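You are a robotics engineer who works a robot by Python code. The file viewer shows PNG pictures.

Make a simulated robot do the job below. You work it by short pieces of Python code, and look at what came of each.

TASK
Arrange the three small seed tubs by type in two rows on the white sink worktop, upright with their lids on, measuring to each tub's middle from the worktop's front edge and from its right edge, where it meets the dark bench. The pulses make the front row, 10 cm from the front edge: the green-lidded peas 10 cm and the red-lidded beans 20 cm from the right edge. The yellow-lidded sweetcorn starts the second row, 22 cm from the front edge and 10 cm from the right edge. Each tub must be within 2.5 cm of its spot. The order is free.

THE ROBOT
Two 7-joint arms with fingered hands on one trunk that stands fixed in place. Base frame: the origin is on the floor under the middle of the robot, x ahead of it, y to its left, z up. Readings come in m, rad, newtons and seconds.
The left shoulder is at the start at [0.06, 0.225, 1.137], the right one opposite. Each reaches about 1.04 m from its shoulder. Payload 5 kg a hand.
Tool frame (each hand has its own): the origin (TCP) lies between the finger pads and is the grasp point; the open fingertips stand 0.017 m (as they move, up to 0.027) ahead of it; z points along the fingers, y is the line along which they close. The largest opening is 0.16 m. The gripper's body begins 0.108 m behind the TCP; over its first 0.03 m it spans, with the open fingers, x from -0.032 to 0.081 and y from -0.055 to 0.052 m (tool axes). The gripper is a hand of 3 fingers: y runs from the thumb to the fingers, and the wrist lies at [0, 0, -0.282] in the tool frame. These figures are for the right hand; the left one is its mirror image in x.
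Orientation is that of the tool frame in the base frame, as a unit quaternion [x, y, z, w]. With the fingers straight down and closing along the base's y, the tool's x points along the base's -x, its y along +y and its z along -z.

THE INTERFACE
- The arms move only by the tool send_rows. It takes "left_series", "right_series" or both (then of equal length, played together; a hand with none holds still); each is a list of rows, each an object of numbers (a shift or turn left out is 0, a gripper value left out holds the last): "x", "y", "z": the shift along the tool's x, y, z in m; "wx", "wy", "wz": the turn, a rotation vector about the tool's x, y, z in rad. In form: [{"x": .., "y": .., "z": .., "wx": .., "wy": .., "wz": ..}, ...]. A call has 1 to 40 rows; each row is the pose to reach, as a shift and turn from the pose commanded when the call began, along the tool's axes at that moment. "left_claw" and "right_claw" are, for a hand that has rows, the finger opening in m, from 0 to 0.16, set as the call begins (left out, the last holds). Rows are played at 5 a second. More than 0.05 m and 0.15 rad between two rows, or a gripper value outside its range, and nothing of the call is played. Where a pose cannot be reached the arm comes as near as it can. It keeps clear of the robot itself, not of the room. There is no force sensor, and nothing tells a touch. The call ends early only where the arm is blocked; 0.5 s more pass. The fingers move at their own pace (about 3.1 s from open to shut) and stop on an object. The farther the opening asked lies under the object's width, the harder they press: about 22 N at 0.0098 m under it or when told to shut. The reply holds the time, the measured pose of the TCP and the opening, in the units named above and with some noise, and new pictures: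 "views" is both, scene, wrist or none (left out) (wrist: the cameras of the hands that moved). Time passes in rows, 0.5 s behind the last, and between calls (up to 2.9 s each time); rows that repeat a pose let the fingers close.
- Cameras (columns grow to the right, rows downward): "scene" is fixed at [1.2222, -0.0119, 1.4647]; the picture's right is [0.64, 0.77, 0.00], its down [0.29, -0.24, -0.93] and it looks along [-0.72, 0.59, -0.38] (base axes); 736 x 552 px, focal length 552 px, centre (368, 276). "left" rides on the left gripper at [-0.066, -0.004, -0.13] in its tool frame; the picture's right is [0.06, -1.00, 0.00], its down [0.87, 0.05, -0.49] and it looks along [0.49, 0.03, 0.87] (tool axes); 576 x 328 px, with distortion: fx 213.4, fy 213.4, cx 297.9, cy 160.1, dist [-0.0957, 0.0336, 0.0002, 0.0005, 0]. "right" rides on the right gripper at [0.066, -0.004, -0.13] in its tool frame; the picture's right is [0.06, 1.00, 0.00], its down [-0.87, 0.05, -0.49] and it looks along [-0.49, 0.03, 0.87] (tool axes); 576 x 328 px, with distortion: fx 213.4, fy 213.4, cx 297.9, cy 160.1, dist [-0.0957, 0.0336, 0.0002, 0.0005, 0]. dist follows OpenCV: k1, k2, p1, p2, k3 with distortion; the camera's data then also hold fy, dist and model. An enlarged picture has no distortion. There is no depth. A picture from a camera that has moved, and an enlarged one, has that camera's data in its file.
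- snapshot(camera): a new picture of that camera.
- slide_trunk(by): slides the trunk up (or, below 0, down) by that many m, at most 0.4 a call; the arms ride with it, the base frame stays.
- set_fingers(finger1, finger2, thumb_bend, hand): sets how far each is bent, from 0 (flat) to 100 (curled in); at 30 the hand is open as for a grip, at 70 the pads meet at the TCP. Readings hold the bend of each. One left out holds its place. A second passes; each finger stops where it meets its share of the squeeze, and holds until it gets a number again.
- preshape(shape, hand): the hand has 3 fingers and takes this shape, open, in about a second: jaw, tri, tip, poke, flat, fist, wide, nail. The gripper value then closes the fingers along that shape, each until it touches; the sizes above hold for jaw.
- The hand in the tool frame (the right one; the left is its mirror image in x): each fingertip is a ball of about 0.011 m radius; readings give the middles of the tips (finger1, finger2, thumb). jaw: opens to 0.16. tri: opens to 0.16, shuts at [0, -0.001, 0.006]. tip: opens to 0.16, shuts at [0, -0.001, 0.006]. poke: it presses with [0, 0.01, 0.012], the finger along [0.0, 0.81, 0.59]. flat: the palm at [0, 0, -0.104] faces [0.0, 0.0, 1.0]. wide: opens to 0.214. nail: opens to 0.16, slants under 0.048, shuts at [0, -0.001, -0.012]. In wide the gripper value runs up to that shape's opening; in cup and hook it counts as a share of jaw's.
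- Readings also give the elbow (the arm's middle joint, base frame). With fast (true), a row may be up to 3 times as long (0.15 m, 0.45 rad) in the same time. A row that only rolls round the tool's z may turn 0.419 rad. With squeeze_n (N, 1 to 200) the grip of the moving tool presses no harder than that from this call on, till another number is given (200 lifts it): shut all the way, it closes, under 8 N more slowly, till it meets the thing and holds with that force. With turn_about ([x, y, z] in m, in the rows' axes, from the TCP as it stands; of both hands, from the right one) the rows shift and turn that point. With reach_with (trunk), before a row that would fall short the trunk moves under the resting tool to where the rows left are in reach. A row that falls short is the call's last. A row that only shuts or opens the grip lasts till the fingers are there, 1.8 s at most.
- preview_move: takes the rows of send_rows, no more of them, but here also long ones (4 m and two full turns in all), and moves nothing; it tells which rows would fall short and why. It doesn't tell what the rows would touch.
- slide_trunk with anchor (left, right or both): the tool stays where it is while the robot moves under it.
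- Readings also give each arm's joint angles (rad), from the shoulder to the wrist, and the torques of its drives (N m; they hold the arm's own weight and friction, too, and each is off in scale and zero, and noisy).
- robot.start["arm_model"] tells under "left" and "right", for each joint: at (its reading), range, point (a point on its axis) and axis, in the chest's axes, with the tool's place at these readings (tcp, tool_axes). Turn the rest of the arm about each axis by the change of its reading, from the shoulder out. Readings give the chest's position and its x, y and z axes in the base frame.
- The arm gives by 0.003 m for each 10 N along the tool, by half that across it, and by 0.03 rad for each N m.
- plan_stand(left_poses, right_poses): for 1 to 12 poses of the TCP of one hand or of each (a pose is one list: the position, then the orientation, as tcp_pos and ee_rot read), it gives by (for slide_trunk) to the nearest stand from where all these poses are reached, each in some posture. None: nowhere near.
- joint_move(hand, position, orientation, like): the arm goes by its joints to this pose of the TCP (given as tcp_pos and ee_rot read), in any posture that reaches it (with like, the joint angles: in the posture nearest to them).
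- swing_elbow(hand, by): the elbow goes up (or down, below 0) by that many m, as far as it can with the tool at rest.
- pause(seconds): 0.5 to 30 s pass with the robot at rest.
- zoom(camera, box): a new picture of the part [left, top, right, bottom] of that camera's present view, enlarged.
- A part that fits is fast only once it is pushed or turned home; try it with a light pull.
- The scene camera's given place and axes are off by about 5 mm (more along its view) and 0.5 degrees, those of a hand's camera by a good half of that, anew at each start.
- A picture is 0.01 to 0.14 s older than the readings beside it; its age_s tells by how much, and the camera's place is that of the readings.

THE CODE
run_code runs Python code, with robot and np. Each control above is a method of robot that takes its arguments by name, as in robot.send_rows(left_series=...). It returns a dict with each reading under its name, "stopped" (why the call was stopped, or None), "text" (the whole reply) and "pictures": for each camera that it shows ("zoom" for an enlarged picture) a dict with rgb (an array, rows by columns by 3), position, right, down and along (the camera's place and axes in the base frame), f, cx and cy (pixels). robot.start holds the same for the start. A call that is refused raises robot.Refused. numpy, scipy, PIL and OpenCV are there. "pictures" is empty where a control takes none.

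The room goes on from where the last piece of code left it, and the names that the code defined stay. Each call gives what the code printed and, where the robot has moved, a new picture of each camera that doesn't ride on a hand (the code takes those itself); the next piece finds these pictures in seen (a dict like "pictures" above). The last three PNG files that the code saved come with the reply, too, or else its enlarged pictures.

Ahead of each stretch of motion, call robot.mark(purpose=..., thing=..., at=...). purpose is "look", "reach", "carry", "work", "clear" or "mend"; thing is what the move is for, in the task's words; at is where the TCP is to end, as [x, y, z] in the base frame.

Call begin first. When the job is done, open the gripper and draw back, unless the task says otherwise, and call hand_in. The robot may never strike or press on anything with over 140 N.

Request:
begin()

```text
The code runs in /workdir/runs/start0.
t: 0.0
left_tcp_pos: [0.4626, 0.5739, 1.1637]
left_ee_rot: [0.001, 1.0, 0.0, 0.001]
left_gripper_width: 0.1599
left_shape: jaw
left_bend: [30.0, 30.0, 30.0]
left_fingertips: [[-0.0154, 0.0915, 0.0063], [0.0145, 0.091, 0.0062], [0.0002, -0.0924, 0.0053]]
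left_joint angles: [0.358, 0.171, -0.117, 1.478, -0.791, 1.6, 0.672]
left_joint torques: [-3.03, -24.82, 5.14, -8.26, -0.07, -0.05, -0.13]
left_elbow: [0.1564, 0.3954, 1.4896]
right_tcp_pos: [0.522, 0.0961, 1.1427]
right_ee_rot: [0.0, 1.0, -0.001, 0.002]
right_gripper_width: 0.1599
right_shape: jaw
right_bend: [30.0, 30.0, 30.0]
right_fingertips: [[0.0149, 0.0903, 0.0064], [-0.0157, 0.0902, 0.0067], [0.0001, -0.0919, 0.0054]]
right_joint angles: [-0.614, 0.661, 0.096, 1.407, -0.784, 1.571, -1.216]
right_joint torques: [-10.09, -29.91, 2.87, -8.33, -0.09, 0.28, -0.11]
right_elbow: [0.2855, -0.1728, 1.4702]
trunk travel left (down, up): [-0.525, 0.065]
chest position: [-0.0087, 0.017, 1.1415]
chest axes: [[1.0, 0.0005, 0.0085], [-0.0004, 0.9999, -0.0144], [-0.0085, 0.0144, 0.9999]]
at 0 s; pictures: scene
```

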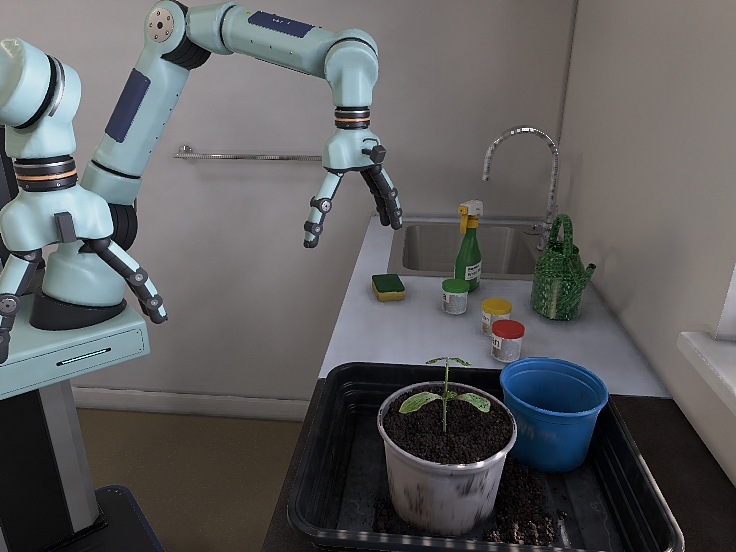

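```python
from PIL import Image
import json
def save(p,name):
    Image.fromarray(np.asarray(p['rgb']).astype(np.uint8)).save(name)
def info(p):
    return {k:(np.round(v,4).tolist() if isinstance(v,(list,np.ndarray)) else v) for k,v in p.items() if k!='rgb'}
print(robot.start.keys())
S0=robot.start['pictures']['scene']; print(info(S0))
L0=robot.snapshot(camera='left')['pictures']['left']; print(info(L0))
R0=robot.snapshot(camera='right')['pictures']['right']; print(info(R0))
Z0=robot.zoom(camera='scene',box=[300,190,700,490])['pictures']['zoom']; print(info(Z0), Z0['rgb'].shape)
save(L0,'L0.png');save(R0,'R0.png');save(Z0,'Z0.png')
print(robot.start['arm_model'])
```

```text
dict_keys(['stopped', 'text', 't', 'left_tcp_pos', 'left_ee_rot', 'left_gripper_width', 'left_shape', 'left_bend', 'left_fingertips', 'left_joint angles', 'left_joint torques', 'left_elbow', 'right_tcp_pos', 'right_ee_rot', 'right_gripper_width', 'right_shape', 'right_bend', 'right_fingertips', 'right_joint angles', 'right_joint torques', 'right_elbow', 'trunk travel left (down, up)', 'chest position', 'chest axes', 'pictures', 'arm_model'])
{'position': [1.2222, -0.0119, 1.4647], 'right': [0.6357, 0.772, 0.0], 'down': [0.2904, -0.2391, -0.9266], 'along': [-0.7153, 0.589, -0.3761], 'f': 552.4, 'cx': 368.0, 'cy': 276.0, 'age_s': 0.033}
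{'position': [0.5283, 0.5674, 1.2914], 'right': [-0.0624, -0.9981, 0.0008], 'down': [-0.8696, 0.0548, 0.4908], 'along': [-0.4899, 0.03, -0.8713], 'f': 213.4, 'cx': 297.9, 'cy': 160.1, 'fy': 213.4, 'dist': [-0.0957, 0.0336, 0.0002, 0.0005, 0.0], 'model': 'radial', 'age_s': 0.027}
{'position': [0.456, 0.0934, 1.2715], 'right': [-0.0627, 0.998, -0.0015], 'down': [0.8682, 0.0552, 0.4932], 'along': [0.4923, 0.0296, -0.87], 'f': 213.4, 'cx': 297.9, 'cy': 160.1, 'fy': 213.4, 'dist': [-0.0957, 0.0336, 0.0002, 0.0005, 0.0], 'model': 'radial', 'age_s': 0.03}
{'position': [1.2222, -0.0119, 1.4647], 'right': [0.6357, 0.772, 0.0], 'down': [0.2904, -0.2391, -0.9266], 'along': [-0.7153, 0.589, -0.3761], 'f': 1016.4, 'cx': 125.1, 'cy': 158.2, 'age_s': 0.033} (552, 736, 3)
{'left': {'at': [0.35692, 0.17034, -0.11711, 1.47777, -0.79081, 1.60064, 0.6723], 'range': [[-2.25147, 2.25147], [-1.46608, 2.05949], [-2.56563, 2.56563], [0.03491, 2.56563], [-2.86234, 2.86234], [-2.86234, 2.86234], [-3.00197, 3.00197]], 'point': [[0.0683, 0.1522, -0.1626], [0.0697, 0.2085, -0.0014], [0.0898, 0.2543, 0.1083], [0.1706, 0.3758, 0.3518], [0.274, 0.4349, 0.3622], [0.4867, 0.5321, 0.3072], [0.4857, 0.5341, 0.2372]], 'axis': [[0.0081, 0.3293, 0.9442], [-0.3521, 0.8847, -0.3056], [-0.1666, -0.3805, -0.9097], [-0.4573, 0.8472, -0.2706], [-0.8853, -0.4046, 0.2292], [-0.6692, 0.5256, 0.5254], [0.0146, -0.0288, 0.9995]], 'slides': [False, False, False, False, False, False, False], 'tcp': [0.4826, 0.5402, 0.0256], 'tool_axes': [[-0.9999, 0.0014, 0.0147], [0.0018, 0.9996, 0.0288], [-0.0146, 0.0288, -0.9995]]}, 'right': {'at': [-0.61401, 0.66096, 0.09617, 1.40656, -0.78453, 1.5701, -1.21632], 'range': [[-2.25147, 2.25147], [-1.46608, 2.05949], [-2.56563, 2.56563], [0.03491, 2.56563], [-2.86234, 2.86234], [-2.86234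, 2.86234], [-3.00197, 3.00197]], 'point': [[0.0683, -0.1802, -0.1674], [0.0696, -0.2411, -0.0078], [0.131, -0.2352, 0.0957], [0.2968, -0.1936, 0.3223], [0.3872, -0.1157, 0.3305], [0.5455, 0.0556, 0.2726], [0.5444, 0.0575, 0.2027]], 'axis': [[-0.008, 0.3564, -0.9343], [-0.5737, 0.7636, 0.2962], [0.5091, 0.0491, 0.8593], [-0.6327, 0.6983, 0.3349], [0.6589, 0.7126, -0.2409], [-0.3071, 0.8261, -0.4725], [-0.0153, 0.0281, -0.9995]], 'slides': [False, False, False, False, False, False, False], 'tcp': [0.5412, 0.0635, -0.009], 'tool_axes': [[-0.9999, 0.0009, 0.0153], [0.0014, 0.9996, 0.0281], [-0.0153, 0.0281, -0.9995]]}}
at 0 s; pictures: L0.png, R0.png, Z0.png
```

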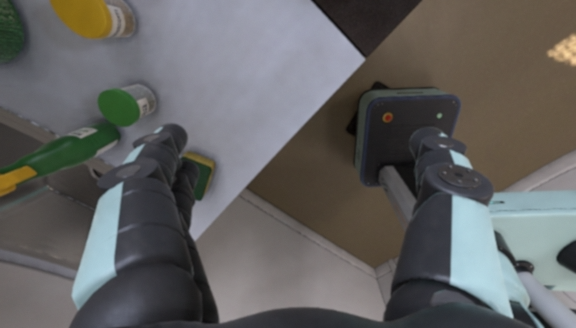

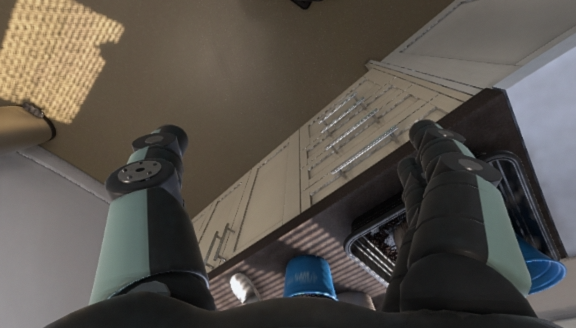

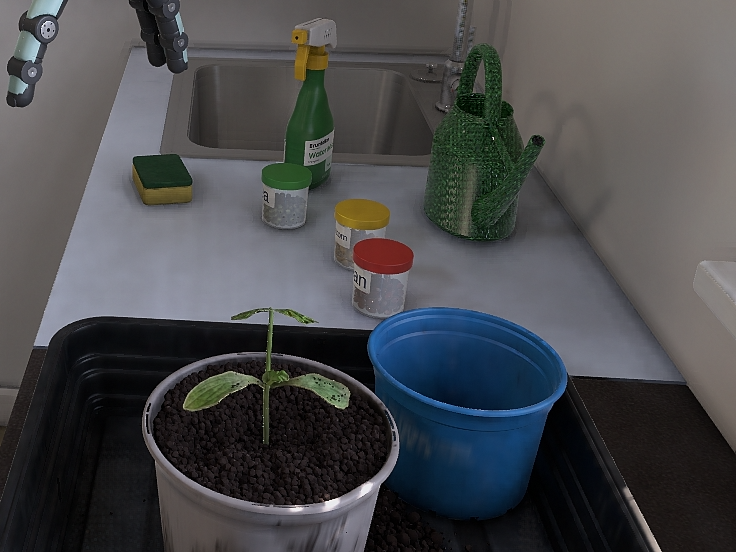

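```python
Z1=robot.zoom(camera='scene',box=[420,265,553,365])['pictures']['zoom']; print(info(Z1))
Z2=robot.zoom(camera='left',box=[0,0,288,164])['pictures']['zoom']; print(info(Z2), Z2['rgb'].shape)
Z3=robot.zoom(camera='left',box=[240,0,480,180])['pictures']['zoom']; print(info(Z3), Z3['rgb'].shape)
save(Z1,'Z1.png');save(Z2,'Z2.png');save(Z3,'Z3.png')
```

```text
{'position': [1.2222, -0.0119, 1.4647], 'right': [0.6357, 0.772, 0.0], 'down': [0.2904, -0.2391, -0.9266], 'along': [-0.7153, 0.589, -0.3761], 'f': 3049.1, 'cx': -286.1, 'cy': 60.7, 'age_s': 0.033}
{'position': [0.5283, 0.5674, 1.2914], 'right': [-0.0624, -0.9981, 0.0008], 'down': [-0.8696, 0.0548, 0.4908], 'along': [-0.4899, 0.03, -0.8713], 'f': 395.8, 'cx': 588.5, 'cy': 318.8, 'age_s': 0.027} (326, 576, 3)
{'position': [0.5283, 0.5674, 1.2914], 'right': [-0.0624, -0.9981, 0.0008], 'down': [-0.8696, 0.0548, 0.4908], 'along': [-0.4899, 0.03, -0.8713], 'f': 361.4, 'cx': 174.5, 'cy': 290.6, 'age_s': 0.027} (326, 576, 3)
at 0 s; pictures: Z1.png, Z2.png, Z3.png
```

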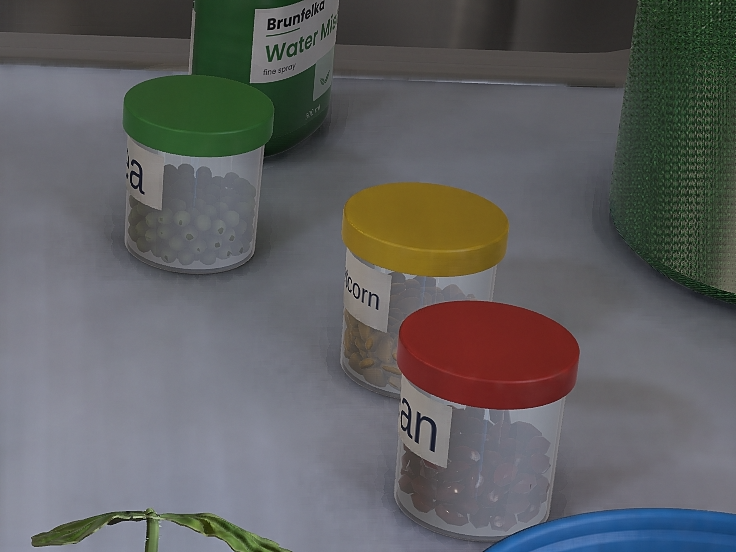

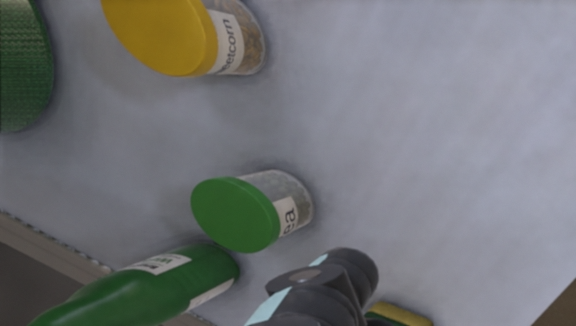

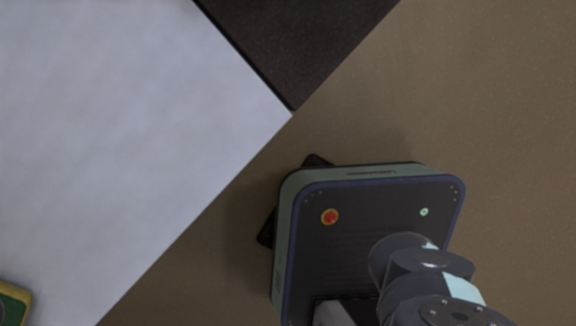

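```python
Z4=robot.zoom(camera='scene',box=[280,330,413,430])['pictures']['zoom']; print(info(Z4))
Z5=robot.zoom(camera='right',box=[420,40,576,200])['pictures']['zoom']; print(info(Z5), Z5['rgb'].shape)
Z6=robot.zoom(camera='scene',box=[570,330,703,430])['pictures']['zoom']; print(info(Z6))
save(Z4,'Z4.png');save(Z5,'Z5.png');save(Z6,'Z6.png')
```

```text
{'position': [1.2222, -0.0119, 1.4647], 'right': [0.6357, 0.772, 0.0], 'down': [0.2904, -0.2391, -0.9266], 'along': [-0.7153, 0.589, -0.3761], 'f': 3049.1, 'cx': 486.7, 'cy': -298.1, 'age_s': 0.033}
{'position': [0.456, 0.0934, 1.2715], 'right': [-0.0627, 0.998, -0.0015], 'down': [0.8682, 0.0552, 0.4932], 'along': [0.4923, 0.0296, -0.87], 'f': 406.5, 'cx': -31.1, 'cy': 245.3, 'age_s': 0.03} (326, 576, 3)
{'position': [1.2222, -0.0119, 1.4647], 'right': [0.6357, 0.772, 0.0], 'down': [0.2904, -0.2391, -0.9266], 'along': [-0.7153, 0.589, -0.3761], 'f': 3049.1, 'cx': -1114.1, 'cy': -298.1, 'age_s': 0.033}
at 0 s; pictures: Z4.png, Z5.png, Z6.png
```

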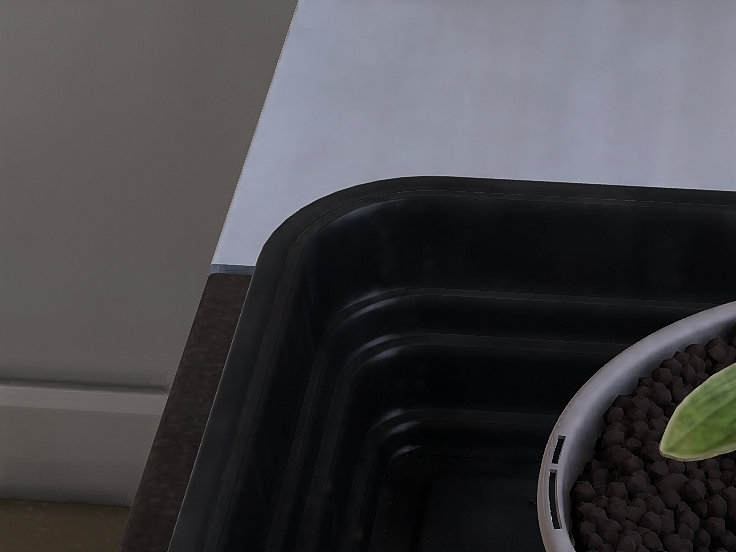

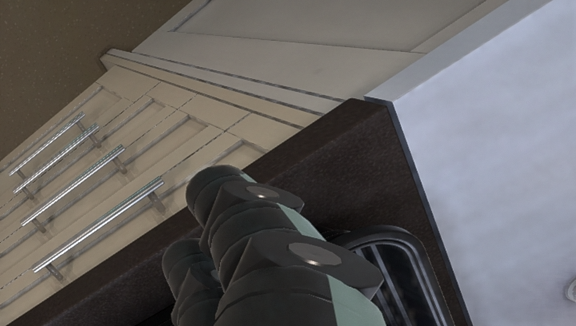

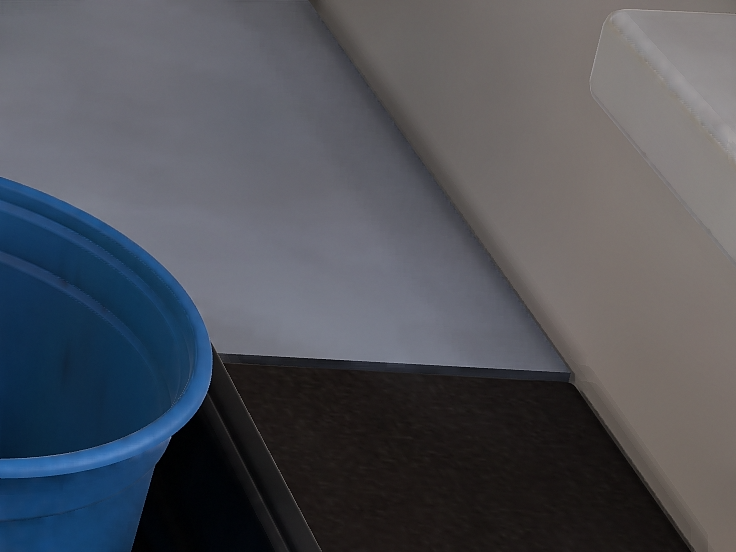

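```python
import cv2
def ray(p,u,v):
    if 'dist' in p and p.get('dist') is not None:
        K=np.array([[p['f'],0,p['cx']],[0,p.get('fy',p['f']),p['cy']],[0,0,1]])
        xy=cv2.undistortPointsIter(np.array([[[u,v]]],float),K,np.array(p['dist'],float),None,None,(3,100,1e-9))[0,0]
    else: xy=[(u-p['cx'])/p['f'],(v-p['cy'])/p['f']]
    d=np.array(p['right'])*xy[0]+np.array(p['down'])*xy[1]+np.array(p['along'])
    return np.array(p['position'],float), d/np.linalg.norm(d)
def tri(rs):
    A=np.zeros((3,3));b=np.zeros(3)
    for o,d in rs:
        M=np.eye(3)-np.outer(d,d);A+=M;b+=M@o
    X=np.linalg.solve(A,b)
    return X,[round(float(np.linalg.norm(np.cross(X-o,d))),4) for o,d in rs]
def onz(p,u,v,z):
    o,d=ray(p,u,v);return o+d*(z-o[2])/d[2]
def proj(p,X):
    X=np.atleast_2d(X)-np.array(p['position'])
    c=np.stack([X@np.array(p['right']),X@np.array(p['down']),X@np.array(p['along'])],1)
    x=c[:,0]/c[:,2];y=c[:,1]/c[:,2]
    if p.get('dist') is not None:
        k1,k2,p1,p2,k3=p['dist'];r2=x*x+y*y;s=1+k1*r2+k2*r2*r2+k3*r2**3
        x,y=x*s+2*p1*x*y+p2*(r2+2*x*x),y*s+p1*(r2+2*y*y)+2*p2*x*y
    return np.stack([x*p['f']+p['cx'],y*p['f']+p['cy']],1)
C,e=tri([ray(Z4,211.5,264),ray(Z3,293,114),ray(Z5,392,102)]);print('corner',C,e)
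print(tri([ray(Z3,293,114),ray(Z5,392,102)]), tri([ray(Z4,211.5,264),ray(Z3,293,114)]))
G,e=tri([ray(Z1,198,104),ray(Z2,228,215)]);print('green',G,e)
z=C[2]
for n,p,u,v in [('c_s',Z4,211.5,264),('c_l',Z3,293,114),('c_r',Z5,392,102),('front_s',Z4,298,0),('front_far',Z0,132,48),('front_l',Z3,98,326),('right_l',Z3,190,0),('right_s',Z6,570,373),('right_s2',Z6,222,353),('right_r',Z5,472,326),('front_r',Z5,548,0)]:
    print(n,onz(p,u,v,z).round(4))
for n,u,v in [('g',198,104),('y',425,216),('r',489,341)]:
    print(n,onz(Z1,u,v,G[2]).round(4))
```

```text
corner [0.4992937  0.45946044 0.91326796] [0.0062, 0.0023, 0.0049]
(array([0.49840375, 0.4561705 , 0.90982953]), [0.0006, 0.0006]) (array([0.50162254, 0.46099101, 0.91888503]), [0.0029, 0.0029])
green [0.46640024 0.85946418 0.98139562] [0.0047, 0.0047]
c_s [0.4971 0.4673 0.9133]
c_l [0.4992 0.4571 0.9133]
c_r [0.4975 0.4528 0.9133]
front_s [0.3641 0.6    0.9133]
front_far [-0.2632  1.2288  0.9133]
front_l [0.2703 0.6807 0.9133]
right_l [0.59   0.5504 0.9133]
right_s [0.9367 0.9034 0.9133]
right_s2 [0.8622 0.8299 0.9133]
right_r [0.7277 0.6839 0.9133]
front_r [0.419  0.5277 0.9133]
g [0.4645 0.8674 0.9814]
y [0.5917 0.8523 0.9814]
r [0.67   0.7878 0.9814]
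at 0 s; pictures: none, as the robot has not moved
```

```python
Z7=robot.zoom(camera='scene',box=[260,120,447,260])['pictures']['zoom']; print(info(Z7))
Z8=robot.zoom(camera='scene',box=[410,190,610,340])['pictures']['zoom']; print(info(Z8))
Z9=robot.zoom(camera='scene',box=[0,170,267,370])['pictures']['zoom']; print(info(Z9))
save(Z7,'Z7.png');save(Z8,'Z8.png');save(Z9,'Z9.png')
from scipy.spatial.transform import Rotation as Rot
st=robot.start
for h,Z in (('left',Z7),('right',Z9)):
    R=Rot.from_quat(st[h+'_ee_rot']);P=np.array(st[h+'_tcp_pos'])
    print(h,proj(Z,P+R.apply(st[h+'_fingertips'])).round(1))
```

```text
{'position': [1.2222, -0.0119, 1.4647], 'right': [0.6357, 0.772, 0.0], 'down': [0.2904, -0.2391, -0.9266], 'along': [-0.7153, 0.589, -0.3761], 'f': 2174.0, 'cx': 425.1, 'cy': 614.5, 'age_s': 0.033}
{'position': [1.2222, -0.0119, 1.4647], 'right': [0.6357, 0.772, 0.0], 'down': [0.2904, -0.2391, -0.9266], 'along': [-0.7153, 0.589, -0.3761], 'f': 2032.7, 'cx': -154.6, 'cy': 316.5, 'age_s': 0.033}
{'position': [1.2222, -0.0119, 1.4647], 'right': [0.6357, 0.772, 0.0], 'down': [0.2904, -0.2391, -0.9266], 'along': [-0.7153, 0.589, -0.3761], 'f': 1522.6, 'cx': 1014.4, 'cy': 292.5, 'age_s': 0.033}
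left [[528.7 420.8]
 [487.3 407. ]
 [191.1 488.9]]
right [[403.9 392.6]
 [426.  414.6]
 [-25.8 523.2]]
at 0 s; pictures: Z7.png, Z8.png, Z9.png
```

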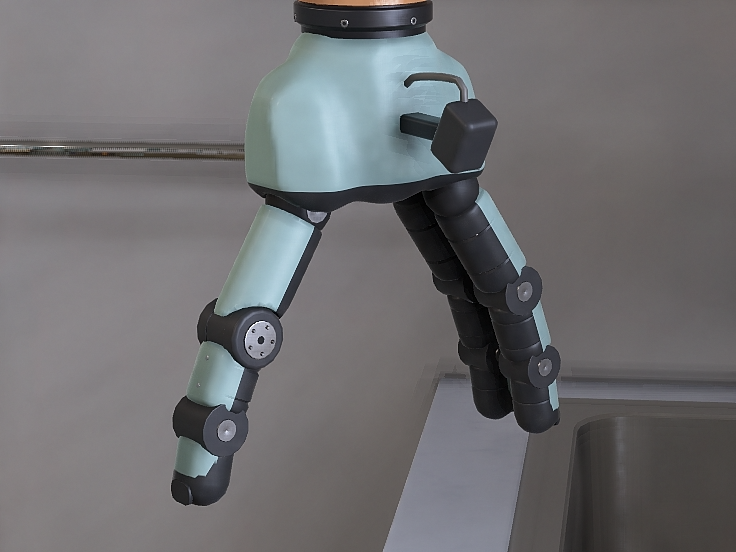

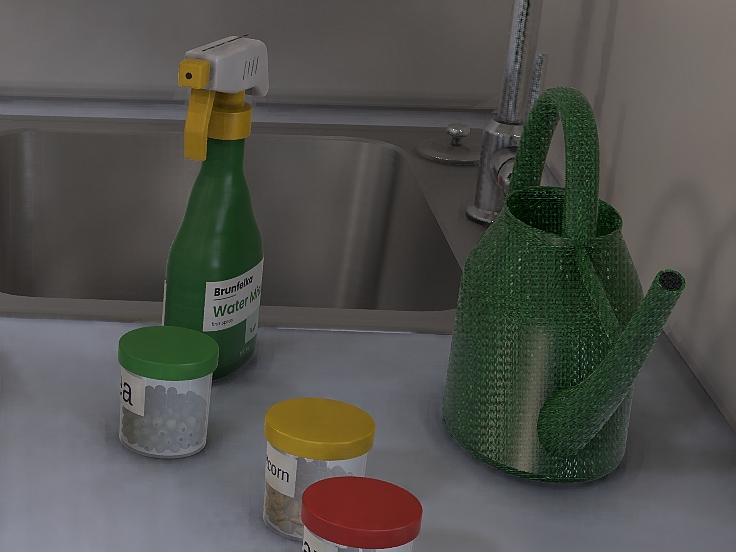

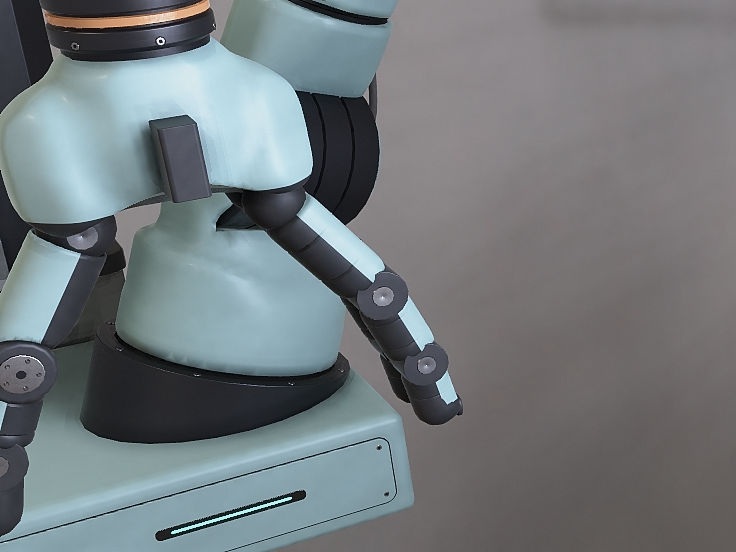

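```python
from scipy.optimize import least_squares
def corr(p,d):
    q=dict(p);R=Rot.from_rotvec(d[3:6])
    q['position']=np.array(p['position'])+d[:3]
    for k in('right','down','along'):q[k]=R.apply(p[k])
    return q
def tipsW(r,h):
    return np.array(r[h+'_tcp_pos'])+Rot.from_quat(r[h+'_ee_rot']).apply(r[h+'_fingertips'])
def lidmask(p,col):
    hsv=cv2.cvtColor(np.asarray(p['rgb']).astype(np.uint8),cv2.COLOR_RGB2HSV).astype(int)
    H,S,V=hsv[...,0],hsv[...,1],hsv[...,2]
    if col=='r':m=((H<6)|(H>172))&(S>130)&(V>60)
    if col=='y':m=(H>17)&(H<30)&(S>160)&(V>70)
    if col=='g':m=(H>50)&(H<75)&(S>100)&(V>45)
    return m
# hand-picked outline points
lid_s={'g':[(123,110),(198,74),(274,114),(198,157)],'y':[(342,220),(424,182),(509,228),(424,277)],'r':[(398,345),(488,300),(580,358),(488,409)]}
bot_s={'g':(190,274),'r':(472,542)}
lid_l={'g':[(191,200),(222,177),(280,222),(248,253)]}
th=np.linspace(0,2*np.pi,180)
def circ(c,r,z):return np.stack([c[0]+r*np.cos(th),c[1]+r*np.sin(th),np.full_like(th,z)],1)
def bbox(p,c,r,z0,z1):
    uv=proj(p,np.vstack([circ(c,r,z0),circ(c,r,z1)]));return np.array([uv[:,0].min(),uv[:,1].min(),uv[:,0].max(),uv[:,1].max()])
def unpack(x):
    return dict(ds=x[0:6],dl=x[6:12],dr=x[12:18],C=x[18:21],ang=x[21],g=x[22:24],y=x[24:26],r=x[26:28],R=x[28],H=x[29],hl=x[30],Rb=x[31])
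def linedist(p,u,v,P0,dirv):
    a=proj(p,np.array([P0,P0+0.1*dirv]));t=a[1]-a[0];t/=np.linalg.norm(t)
    w=np.array([u,v])-a[0];return t[0]*w[1]-t[1]*w[0]
def res(x):
    m=unpack(x);o=[]
    o+=list(m['ds'][:3]/0.005)+list(m['ds'][3:]/0.007)
    for k in('dl','dr'):o+=list(m[k][:3]/0.003)+list(m[k][3:]/0.006)
    s=lambda p:corr(p,m['ds']);l=lambda p:corr(p,m['dl']);r=lambda p:corr(p,m['dr'])
    o+=list(((proj(s(Z7),tipsW(st,'left'))-np.array([(535,410),(494,397),(203,481)]))/4).ravel())
    o+=list(((proj(s(Z9),tipsW(st,'right')[1])-np.array([(434,402)]))/4).ravel())
    C=m['C'];A=np.array([np.cos(m['ang']),np.sin(m['ang']),0]);B=np.array([-A[1],A[0],0])
    o+=list((proj(s(Z4),C)[0]-(211.5,264))/2)+list((proj(l(Z3),C)[0]-(293,114))/1)+list((proj(r(Z5),C)[0]-(392,102))/1)
    o+=[linedist(s(Z4),298,0,C,B)/2,linedist(s(Z0),132,48,C,B)/2,linedist(l(Z3),98,326,C,B),linedist(l(Z3),190,0,C,A),linedist(s(Z6),570,373,C,A)/2,linedist(s(Z6),222,353,C,A)/2,linedist(r(Z5),472,326,C,A),linedist(r(Z5),548,0,C,B)]
    zt=C[2]+m['H']
    for k,pts in lid_s.items():
        o+=list((bbox(s(Z1),m[k],m['R'],zt-m['hl'],zt)-np.array([pts[0][0],pts[1][1],pts[2][0],pts[3][1]]))/1.5)
    for k,pt in bot_s.items():
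        o+=[(bbox(s(Z1),m[k],m['Rb'],C[2],C[2])[3]-pt[1])/2]
    o+=list((bbox(s(Z1),m['g'],m['Rb'],C[2],C[2])[[0,2]]-(124,256))/2)
    o+=list((bbox(s(Z1),m['r'],m['Rb'],C[2],C[2])[[0,2]]-(394,551))/2)
    o+=list((bbox(l(Z2),m['g'],m['R'],zt-m['hl'],zt)-(191,177,280,253))/1)
    o+=list((bbox(l(Z2),m['y'],m['R'],zt-m['hl'],zt)[2:]-(218,77))/1)
    o+=list((bbox(l(Z2),m['y'],m['Rb'],C[2],C[2])[2:]-(266,75))/1.5)
    o+=list((bbox(l(Z2),m['g'],m['Rb'],C[2],C[2])[[1,2]]-(170,314))/1.5)
    o+=[(m['hl']-0.013)/0.002]
    return np.array(o)
x0=np.r_[np.zeros(18),0.498,0.456,0.91,0.785,0.465,0.857,0.59,0.84,0.67,0.78,0.03,0.07,0.013,0.027]
sol=least_squares(res,x0,x_scale=0.005);M=unpack(sol.x)
np.set_printoptions(precision=4,suppress=True,linewidth=150)
print(M);print(sol.fun.round(1))
print('sd',np.sqrt(np.diag(np.linalg.inv(sol.jac.T@sol.jac)))[18:])
C=M['C'];A=np.array([np.cos(M['ang']),np.sin(M['ang']),0]);B=np.array([-A[1],A[0],0])
def ab(P):
    P=np.array(P,float);d=np.r_[P[:2]-C[:2],0];return np.array([d@A,d@B]+([P[2]-C[2]] if len(P)>2 else []))
def W(a,b,h=0):return C+a*A+b*B+np.array([0,0,h])
for k in 'gyr':print(k,ab(M[k]))
sc=lambda p:corr(p,M['ds']);lc=lambda p:corr(p,M['dl'])
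print('bottle front base',ab(onz(sc(Z8),212,382,C[2])),'can front base',ab(onz(sc(Z8),540,483,C[2])),'can left',ab(onz(sc(Z8),443,420,C[2])))
print('sponge',[ab(onz(sc(Z0),u,v,C[2])) for u,v in[(145,204),(192,201)]])
print('bottle in left',[ab(onz(lc(Z2),u,v,C[2])) for u,v in[(240,268),(215,243)]])
print('tray rim', [ab(onz(sc(Z4),430,177,C[2]+h)) for h in (0.03,0.05,0.07)])
print('blue rim far', [ab(onz(sc(Z0),440,308,C[2]+h)) for h in (0.10,0.12,0.14)], 'base near',ab(onz(sc(Z0),465,519,C[2])))
print('tray in right', [ab(onz(corr(Z5,M['dr']),447,300,C[2]+h)) for h in (0.03,0.05,0.07)])
```

```text
{'ds': array([ 0.0016, -0.0011,  0.0023, -0.0039, -0.0055,  0.0046]), 'dl': array([ 0.0003,  0.0022,  0.0011,  0.0046, -0.0025, -0.003 ]), 'dr': array([ 0.0009,  0.0006,  0.0007,  0.005 , -0.0005, -0.0025]), 'C': array([0.4997, 0.4602, 0.9101]), 'ang': np.float64(0.7884015828109344), 'g': array([0.4623, 0.8644]), 'y': array([0.5895, 0.8507]), 'r': array([0.667, 0.788]), 'R': np.float64(0.030108674281185726), 'H': np.float64(0.06464212432199934), 'hl': np.float64(0.010747929871213651), 'Rb': np.float64(0.02686599137559414)}
[ 0.3 -0.2  0.5 -0.6 -0.8  0.7  0.1  0.7  0.4  0.8 -0.4 -0.5  0.3  0.2  0.2  0.8 -0.1 -0.4  0.6 -0.1  0.5 -0.3 -0.6 -0.9  0.2  0.8 -0.5 -0.2 -0.3
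  0.3 -0.6 -0.6  0.3  0.5 -1.6 -0.8  0.5  0.1  0.2 -0.9  0.3  0.3 -0.1  0.2  0.5  0.2 -0.1  0.2  0.2 -0.1 -0.1  0.2  0.2 -0.1  0.3 -0.5  0.3 -0.4
 -0.8 -0.2  0.4  0.7 -0.5  0.2  1.4  0.3  0.1  0.7 -1.1]
sd [0.0023 0.0018 0.0023 0.0035 0.0028 0.0036 0.0024 0.0035 0.0022 0.0033 0.0003 0.0007 0.0006 0.0004]
g [0.2603 0.3114]
y [0.3402 0.2115]
r [0.3504 0.1124]
bottle front base [0.297  0.4032 0.    ] can front base [0.4824 0.2743 0.    ] can left [0.4398 0.3583 0.    ]
sponge [array([0.084 , 0.3409, 0.    ]), array([0.1442, 0.3561, 0.    ])]
bottle in left [array([0.2699, 0.4117, 0.    ]), array([0.2978, 0.4004, 0.    ])]
tray rim [array([0.0718, 0.0124, 0.03  ]), array([ 0.0757, -0.0202,  0.05  ]), array([ 0.0796, -0.0529,  0.07  ])]
blue rim far [array([ 0.372 , -0.0592,  0.1   ]), array([ 0.3633, -0.0937,  0.12  ]), array([ 0.3547, -0.1282,  0.14  ])] base near [ 0.3756 -0.2062  0.    ]
tray in right [array([ 0.2258, -0.0311,  0.03  ]), array([ 0.1947, -0.0429,  0.05  ]), array([ 0.1637, -0.0548,  0.07  ])]
at 0 s; pictures: none, as the robot has not moved
```

```python
from scipy.spatial.transform import Slerp
from math import comb
R0m=Rot.from_quat([0,1,0,0])
def ori(yaw,tilt=28): return Rot.from_euler('z',yaw,degrees=True)*Rot.from_euler('y',-tilt,degrees=True)*R0m
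cmd={'p':np.array(st['left_tcp_pos']),'R':R0m}
def rows_of(poses):
    out=[]
    for p,R in poses:
        d=cmd['R'].inv().apply(p-cmd['p']);w=(cmd['R'].inv()*R).as_rotvec()
        out.append(dict(x=float(d[0]),y=float(d[1]),z=float(d[2]),wx=float(w[0]),wy=float(w[1]),wz=float(w[2])))
    return out
TIPZ=0.014;HG=0.030
def grasp_tcp(xy,R): return np.array([xy[0],xy[1],C[2]+HG])-TIPZ*R.apply([0,0,1])
tg={'g':W(.10,.10),'r':W(.10,.20),'y':W(.22,.10)}
print(tg)
plan=[('g',55,55),('y',20,20),('r',32,15)]
ps=[]
for k,y0,y1 in plan:
    for xy,yw in((M[k],y0),(tg[k],y1)):
        R=ori(yw);g=grasp_tcp(xy,R)
        ps+=[(g+[0,0,0.09],R),(g,R),(g+[0,0,0.09],R)]
r=robot.preview_move(left_series=rows_of(ps));print(r['text'])
for p,R in ps[1::3]:
    w=p+R.apply([0,0,-0.282]);print(p,np.linalg.norm(w-[0.06,0.225,1.137]).round(3))
```

```text
{'g': array([0.4992, 0.6017, 0.9101]), 'r': array([0.4283, 0.6722, 0.9101]), 'y': array([0.5838, 0.6868, 0.9101])}
every row is in reach
left fingertips at the last pose, as now bent (base frame): [[0.416, 0.761, 1.043], [0.39, 0.754, 1.028], [0.45, 0.58, 1.036]]
[0.4585 0.859  0.9524] 0.62
[0.4955 0.5963 0.9524] 0.45
[0.5833 0.8484 0.9524] 0.705
[0.5777 0.6845 0.9524] 0.575
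[0.6614 0.7845 0.9524] 0.695
[0.422  0.6705 0.9524] 0.478
at 0 s; pictures: scene
```

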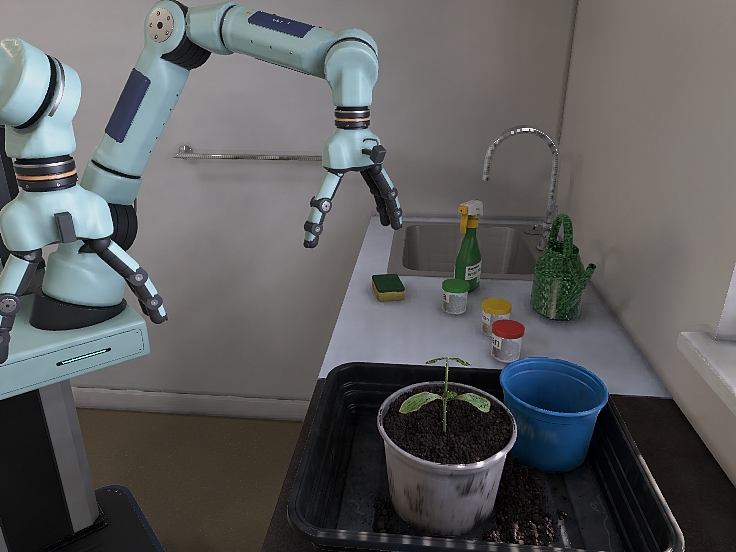

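```python
def bez(pts,n=200):
    pts=np.array(pts,float);k=len(pts)-1;t=np.linspace(0,1,n)[:,None]
    return sum(comb(k,i)*t**i*(1-t)**(k-i)*pts[i] for i in range(k+1))
def path(ctrl,R1,step=0.035,rstep=0.11,rwin=(0,1),nmin=3):
    P=bez([cmd['p']]+list(ctrl));s=np.r_[0,np.cumsum(np.linalg.norm(np.diff(P,axis=0),axis=1))]
    ang=(cmd['R'].inv()*R1).magnitude()
    n=int(max(nmin,np.ceil(1.5*s[-1]/step),np.ceil(1.5*ang/rstep/(rwin[1]-rwin[0]))))
    sl=Slerp([0,1],Rot.concatenate([cmd['R'],R1]));out=[]
    for i in range(1,n+1):
        t=i/n;u=3*t*t-2*t**3
        p=np.array([np.interp(u*s[-1],s,P[:,j]) for j in range(3)])
        out.append((p,sl(float(np.clip((u-rwin[0])/(rwin[1]-rwin[0]),0,1)))))
    return out
def go(poses,**kw):
    r=robot.send_rows(left_series=rows_of(poses),**kw)
    cmd['p'],cmd['R']=poses[-1][0].copy(),poses[-1][1]
    e=np.array(r['left_tcp_pos'])-cmd['p'];er=(Rot.from_quat(r['left_ee_rot'])*cmd['R'].inv()).as_rotvec()
    print('t',r['t'],'n',len(poses),'stopped',r['stopped'],'tcp',r['left_tcp_pos'],'err',e,'rot',er,'w',r['left_gripper_width'],r['left_bend'])
    if r['stopped']: print(r['text']); raise RuntimeError('stopped')
    return r
def overlay(p,items,name,scale=2):
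    im=cv2.resize(np.asarray(p['rgb']).astype(np.uint8),None,fx=scale,fy=scale,interpolation=cv2.INTER_CUBIC)
    for pts,col in items:
        for u,v in proj(p,pts):
            if abs(u)<5000 and abs(v)<5000: cv2.circle(im,(int(round(u*scale)),int(round(v*scale))),1,col,-1)
    Image.fromarray(im).save(name)
def tub(xy,z0=None):
    z0=C[2] if z0 is None else z0
    return np.vstack([circ(xy,M['R'],z0+M['H'])[::5],circ(xy,M['Rb'],z0)[::5]])
Rg=ori(55);gg=grasp_tcp(M['g'],Rg);pre=gg-0.085*Rg.apply([0,0,1])
robot.mark(purpose='reach',thing='green-lidded pea tub',at=gg.tolist())
r=go(path([pre-0.09*Rg.apply([0,0,1]),pre],Rg,rwin=(0,0.9)),left_claw=0.088,views='wrist')
print(r['left_fingertips'],r['left_joint angles'],r['left_elbow'])
L1=robot.snapshot(camera='left')['pictures']['left']
overlay(L1,[(tub(M[k]),(255,0,255)) for k in 'gyr']+[(tipsW(r,'left'),(0,255,255))],'L1.png')
Za=robot.zoom(camera='scene',box=[330,150,600,352])['pictures']['zoom'];overlay(sc(Za),[(tipsW(r,'left'),(255,0,255))],'Za.png',1)
```

```text
t 4.7 n 17 stopped None tcp [0.4373, 0.8235, 1.027] err [ 0.0017 -0.0028 -0.0005] rot [-0.0023 -0.0069 -0.0012] w 0.0883 [48.0, 48.0, 48.0]
[[-0.0151, 0.0542, 0.0067], [0.015, 0.0546, 0.0061], [0.0002, -0.0561, 0.0052]] [0.593, 0.321, -0.4, 1.597, -0.295, 0.539, 1.525] [0.1855, 0.4478, 1.4465]
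at 5 s; pictures: scene, L1.png, Za.png
```

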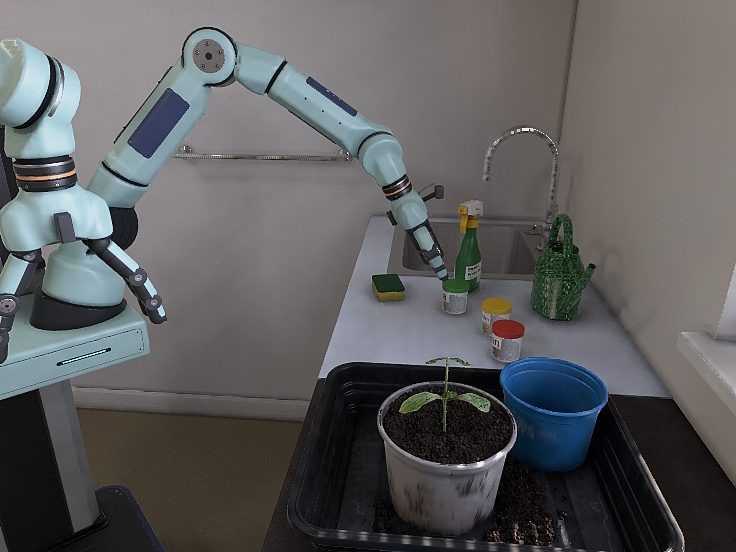

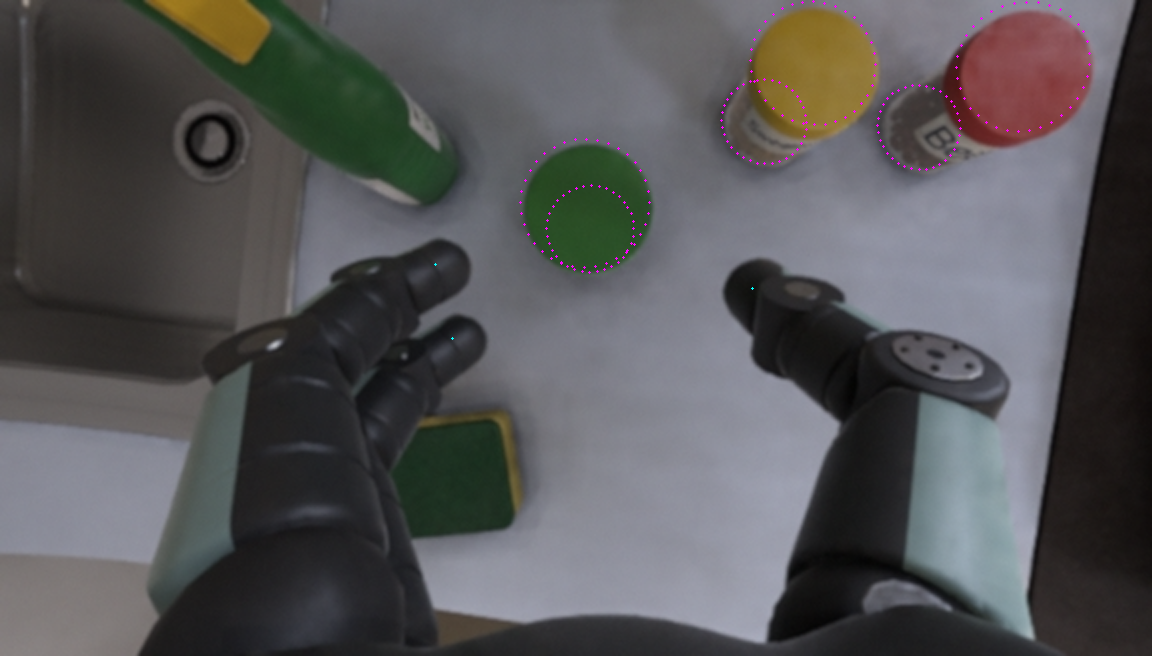

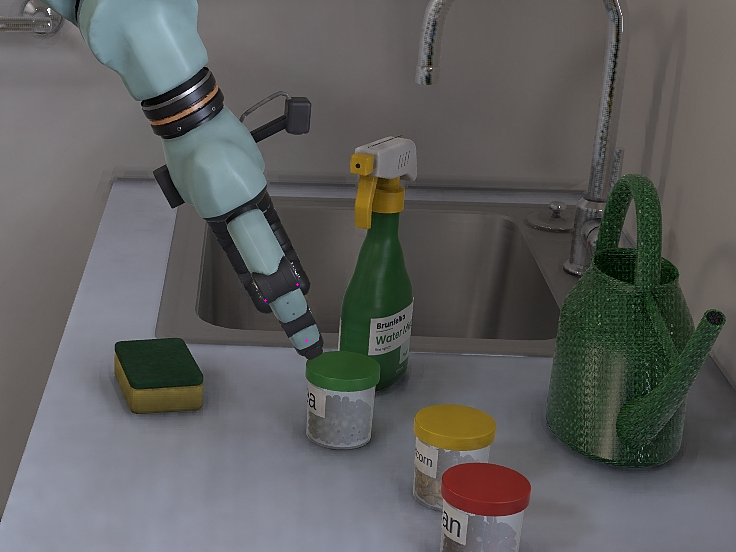

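```python
print('trigger tip',ab(tri([ray(L1,126,27),ray(sc(Za),362,227)])[0]), tri([ray(L1,126,27),ray(sc(Za),362,227)])[1])
for b in (0.38,0.40):
    o,d=ray(sc(Za),358,165);t=(b-ab(o)[1])/(d@B);print('nozzle if b',b,ab(o+t*d))
o,d=ray(sc(Za),297,115);n=Rg.apply([0,1,0]);t=((np.array(r['left_tcp_pos'])-o)@n)/(d@n);camH=o+t*d
camT=Rg.inv().apply(camH-np.array(r['left_tcp_pos']));print('cam housing tool',camT,'at grasp',ab(gg+Rg.apply(camT)))
Rl0=Rot.from_quat(st['left_ee_rot'])
def lcorr(p,Rtool,d):
    T=Rtool*Rl0.inv();return corr(p,np.r_[T.apply(d[:3]),T.apply(d[3:])])
Rl1=Rot.from_quat(r['left_ee_rot'])
Zb=robot.zoom(camera='left',box=[230,0,576,197])['pictures']['zoom'];print(info(Zb))
overlay(lcorr(Zb,Rl1,M['dl']),[(tub(M[k]),(255,0,255)) for k in 'gyr'],'Zb.png')
for k in 'gyr':
    m=lidmask(L1,k) if k!='r' else None
    if m is not None:
        n_,lab,stt,cen=cv2.connectedComponentsWithStats(m.astype(np.uint8));print(k,[s.tolist() for s in stt[1:] if s[4]>300], bbox(lcorr(L1,Rl1,M['dl']),M[k],M['R'],C[2]+M['H']-M['hl'],C[2]+M['H']))
```

```text
trigger tip [0.2731 0.4017 0.1542] [0.0025, 0.0025]
nozzle if b 0.38 [0.2665 0.38   0.2164]
nozzle if b 0.4 [0.268  0.4    0.2109]
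cam housing tool [-0.0733 -0.     -0.1422] at grasp [0.2518 0.31   0.2024]
{'position': [0.4394, 0.8186, 1.1729], 'right': [0.7864, -0.6172, -0.0248], 'down': [-0.6167, -0.7868, 0.0242], 'along': [-0.0345, -0.0037, -0.9994], 'f': 332.9, 'cx': 113.9, 'cy': 265.4, 'age_s': 0.05}
g [[66, 0, 157, 97, 4098], [263, 74, 62, 61, 2951], [199, 214, 51, 44, 895]] [263.7736  69.8598 327.9079 134.6442]
y [[75, 0, 59, 31, 998], [376, 6, 56, 62, 2220]] [374.5179   1.2801 440.3349  67.1891]
at 5 s; pictures: Zb.png
```

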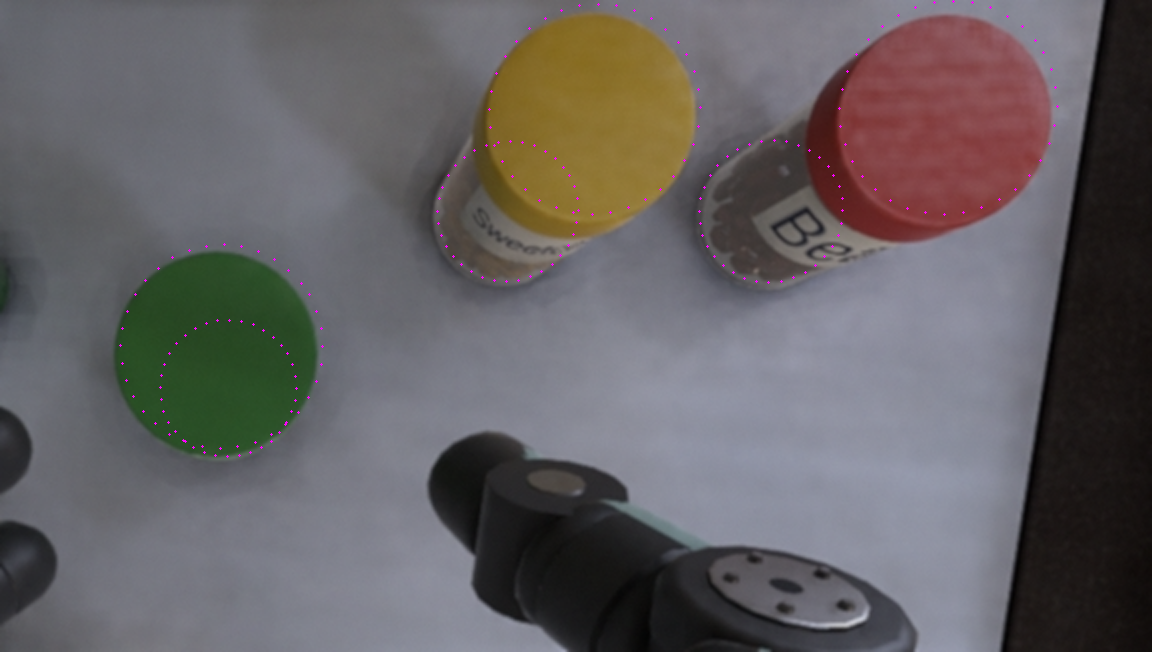

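```python
def res2(x):
    m=unpack(x);o=list(res(x));Cq=m['C'];zt=Cq[2]+m['H']
    p=corr(lcorr(Zb,Rl1,m['dl']),x[32:38]);o+=list(x[32:35]/0.001)+list(x[35:38]/0.003)
    for k,bb in (('g',(114,251,318,457)),('y',(474,13,696,238)),('r',(807,15,1051,241))):
        o+=list((bbox(p,m[k],m['R'],zt-m['hl'],zt)-np.array(bb)/2)/0.8)
    o+=list((bbox(p,m['y'],m['Rb'],Cq[2],Cq[2])[[0,3]]-(216,143))/1)+list((bbox(p,m['r'],m['Rb'],Cq[2],Cq[2])[[0,3]]-(349.5,145))/1)
    A_=np.array([np.cos(m['ang']),np.sin(m['ang']),0])
    o+=[linedist(p,552,0,Cq,A_),linedist(p,500.5,326,Cq,A_)]
    return np.array(o)
sol2=least_squares(res2,np.r_[sol.x,np.zeros(6)],x_scale=0.005);M=unpack(sol2.x);print(M,sol2.fun[-24:].round(1))
C=M['C'];A=np.array([np.cos(M['ang']),np.sin(M['ang']),0]);B=np.array([-A[1],A[0],0])
tg={'g':W(.10,.10),'r':W(.10,.20),'y':W(.22,.10)}
TIPZ=0.006
gg=grasp_tcp(M['g'],Rg)+np.array([-0.001,0.0015,0])
robot.mark(purpose='reach',thing='green-lidded pea tub',at=gg.tolist())
r=go(path([gg],Rg,step=0.025))
```

```text
{'ds': array([ 0.0013, -0.0003,  0.0006, -0.0033, -0.0042,  0.0056]), 'dl': array([0.0017, 0.0019, 0.0013, 0.0041, 0.001 , 0.0008]), 'dr': array([ 0.001 ,  0.0005,  0.0007,  0.0051, -0.0009, -0.002 ]), 'C': array([0.4997, 0.4597, 0.9106]), 'ang': np.float64(0.7892685542876484), 'g': array([0.4613, 0.8637]), 'y': array([0.5887, 0.8498]), 'r': array([0.6667, 0.7864]), 'R': np.float64(0.030106101556612502), 'H': np.float64(0.06442880372571184), 'hl': np.float64(0.010458110535537078), 'Rb': np.float64(0.02680639036445507)} [ 0.4  0.2 -0.1 -0.7 -0.6  0.7  0.9 -0.1 -0.5  0.  -0.3  0.  -0.5 -0.1 -0.5 -0.5  0.6  0.3  1.2  0.3 -1.   0.   0.2 -0.5]
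t 6.2 n 6 stopped None tcp [0.4603, 0.8601, 0.9455] err [ 0.0016 -0.0028 -0.0004] rot [-0.0002 -0.0036  0.0016] w 0.0883 [48.0, 48.0, 48.0]
at 6 s; pictures: scene
```

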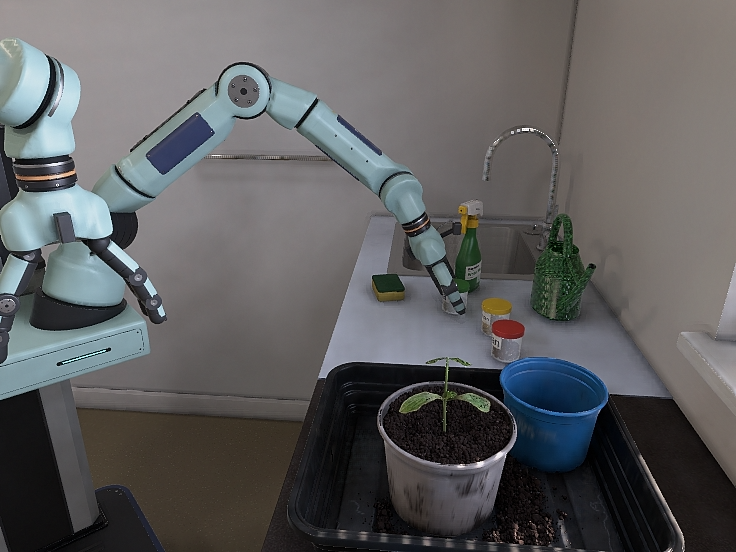

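```python
r=go([(cmd['p'],cmd['R'])],left_claw=0.0,squeeze_n=10)
print(r['left_fingertips'])
L2=robot.snapshot(camera='left')['pictures']['left'];overlay(L2,[(tub(M['g']),(255,0,255)),(tipsW(r,'left'),(0,255,255))],'L2.png')
Za=robot.zoom(camera='scene',box=[400,230,533,330])['pictures']['zoom'];overlay(sc(Za),[(tub(M['g']),(255,0,255))],'Za.png',1)
```

```text
t 8.3 n 1 stopped None tcp [0.4604, 0.86, 0.9454] err [ 0.0017 -0.0029 -0.0005] rot [-0.0002 -0.0036  0.0016] w 0.0472 [58.0, 58.0, 58.0]
[[-0.0144, 0.0349, 0.0057], [0.0149, 0.0343, 0.0059], [-0.0005, -0.035, 0.005]]
at 8 s; pictures: scene, L2.png, Za.png
```

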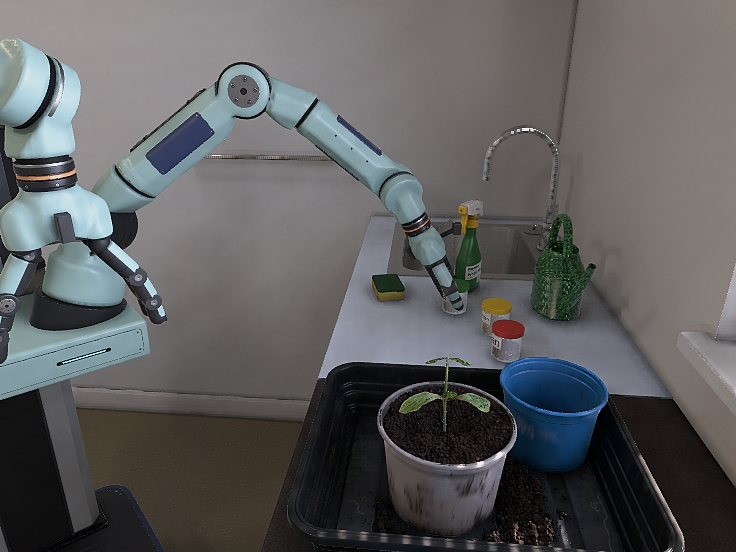

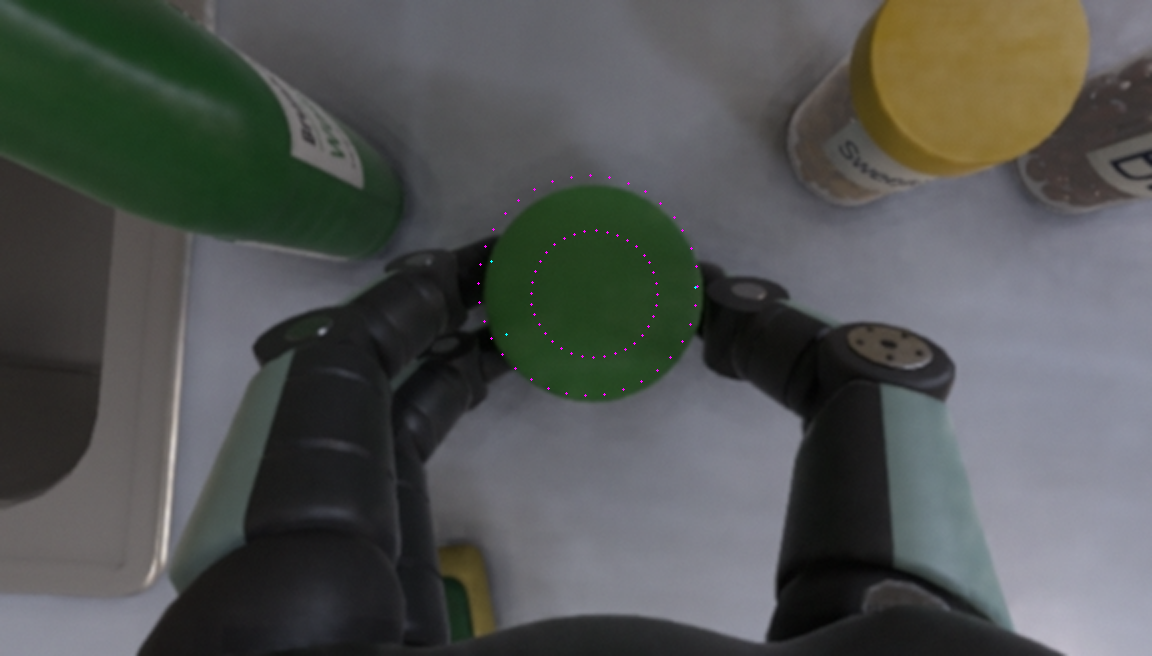

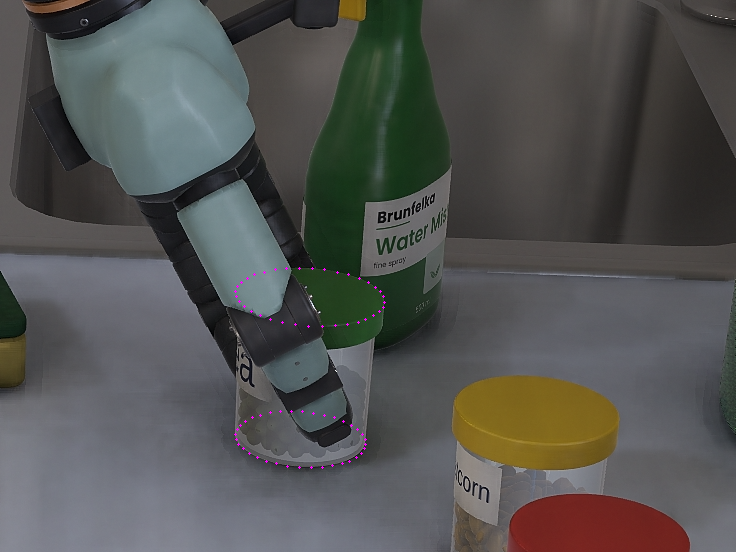

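```python
up=np.array([0,0,1.])
pl=gg+np.r_[tg['g'][:2]-M['g'],0.0]
robot.mark(purpose='carry',thing='green-lidded pea tub',at=pl.tolist())
ps=path([gg+0.085*up,pl+0.085*up,pl],Rg,step=0.03)
r=go(ps);print(r['left_joint angles'])
L3=robot.snapshot(camera='left')['pictures']['left']
def edges():return np.array([W(t,0) for t in np.arange(0,.6,.01)]+[W(0,t) for t in np.arange(0,.6,.01)])
overlay(lcorr(L3,Rot.from_quat(r['left_ee_rot']),M['dl']),[(tub(tg['g']),(255,0,255)),(edges(),(0,255,255))],'L3.png')
Za=robot.zoom(camera='scene',box=[310,280,470,400])['pictures']['zoom'];overlay(sc(Za),[(tub(tg['g']),(255,0,255))],'Za.png',1)
```

```text
t 12.1 n 17 stopped None tcp [0.4988, 0.5989, 0.9468] err [ 0.0023 -0.0014  0.0009] rot [-0.001  -0.0062  0.001 ] w 0.0466 [58.0, 59.0, 59.0]
[-0.284, 0.492, -1.005, 2.08, -0.569, 0.141, 2.435]
at 12 s; pictures: scene, L3.png, Za.png
```

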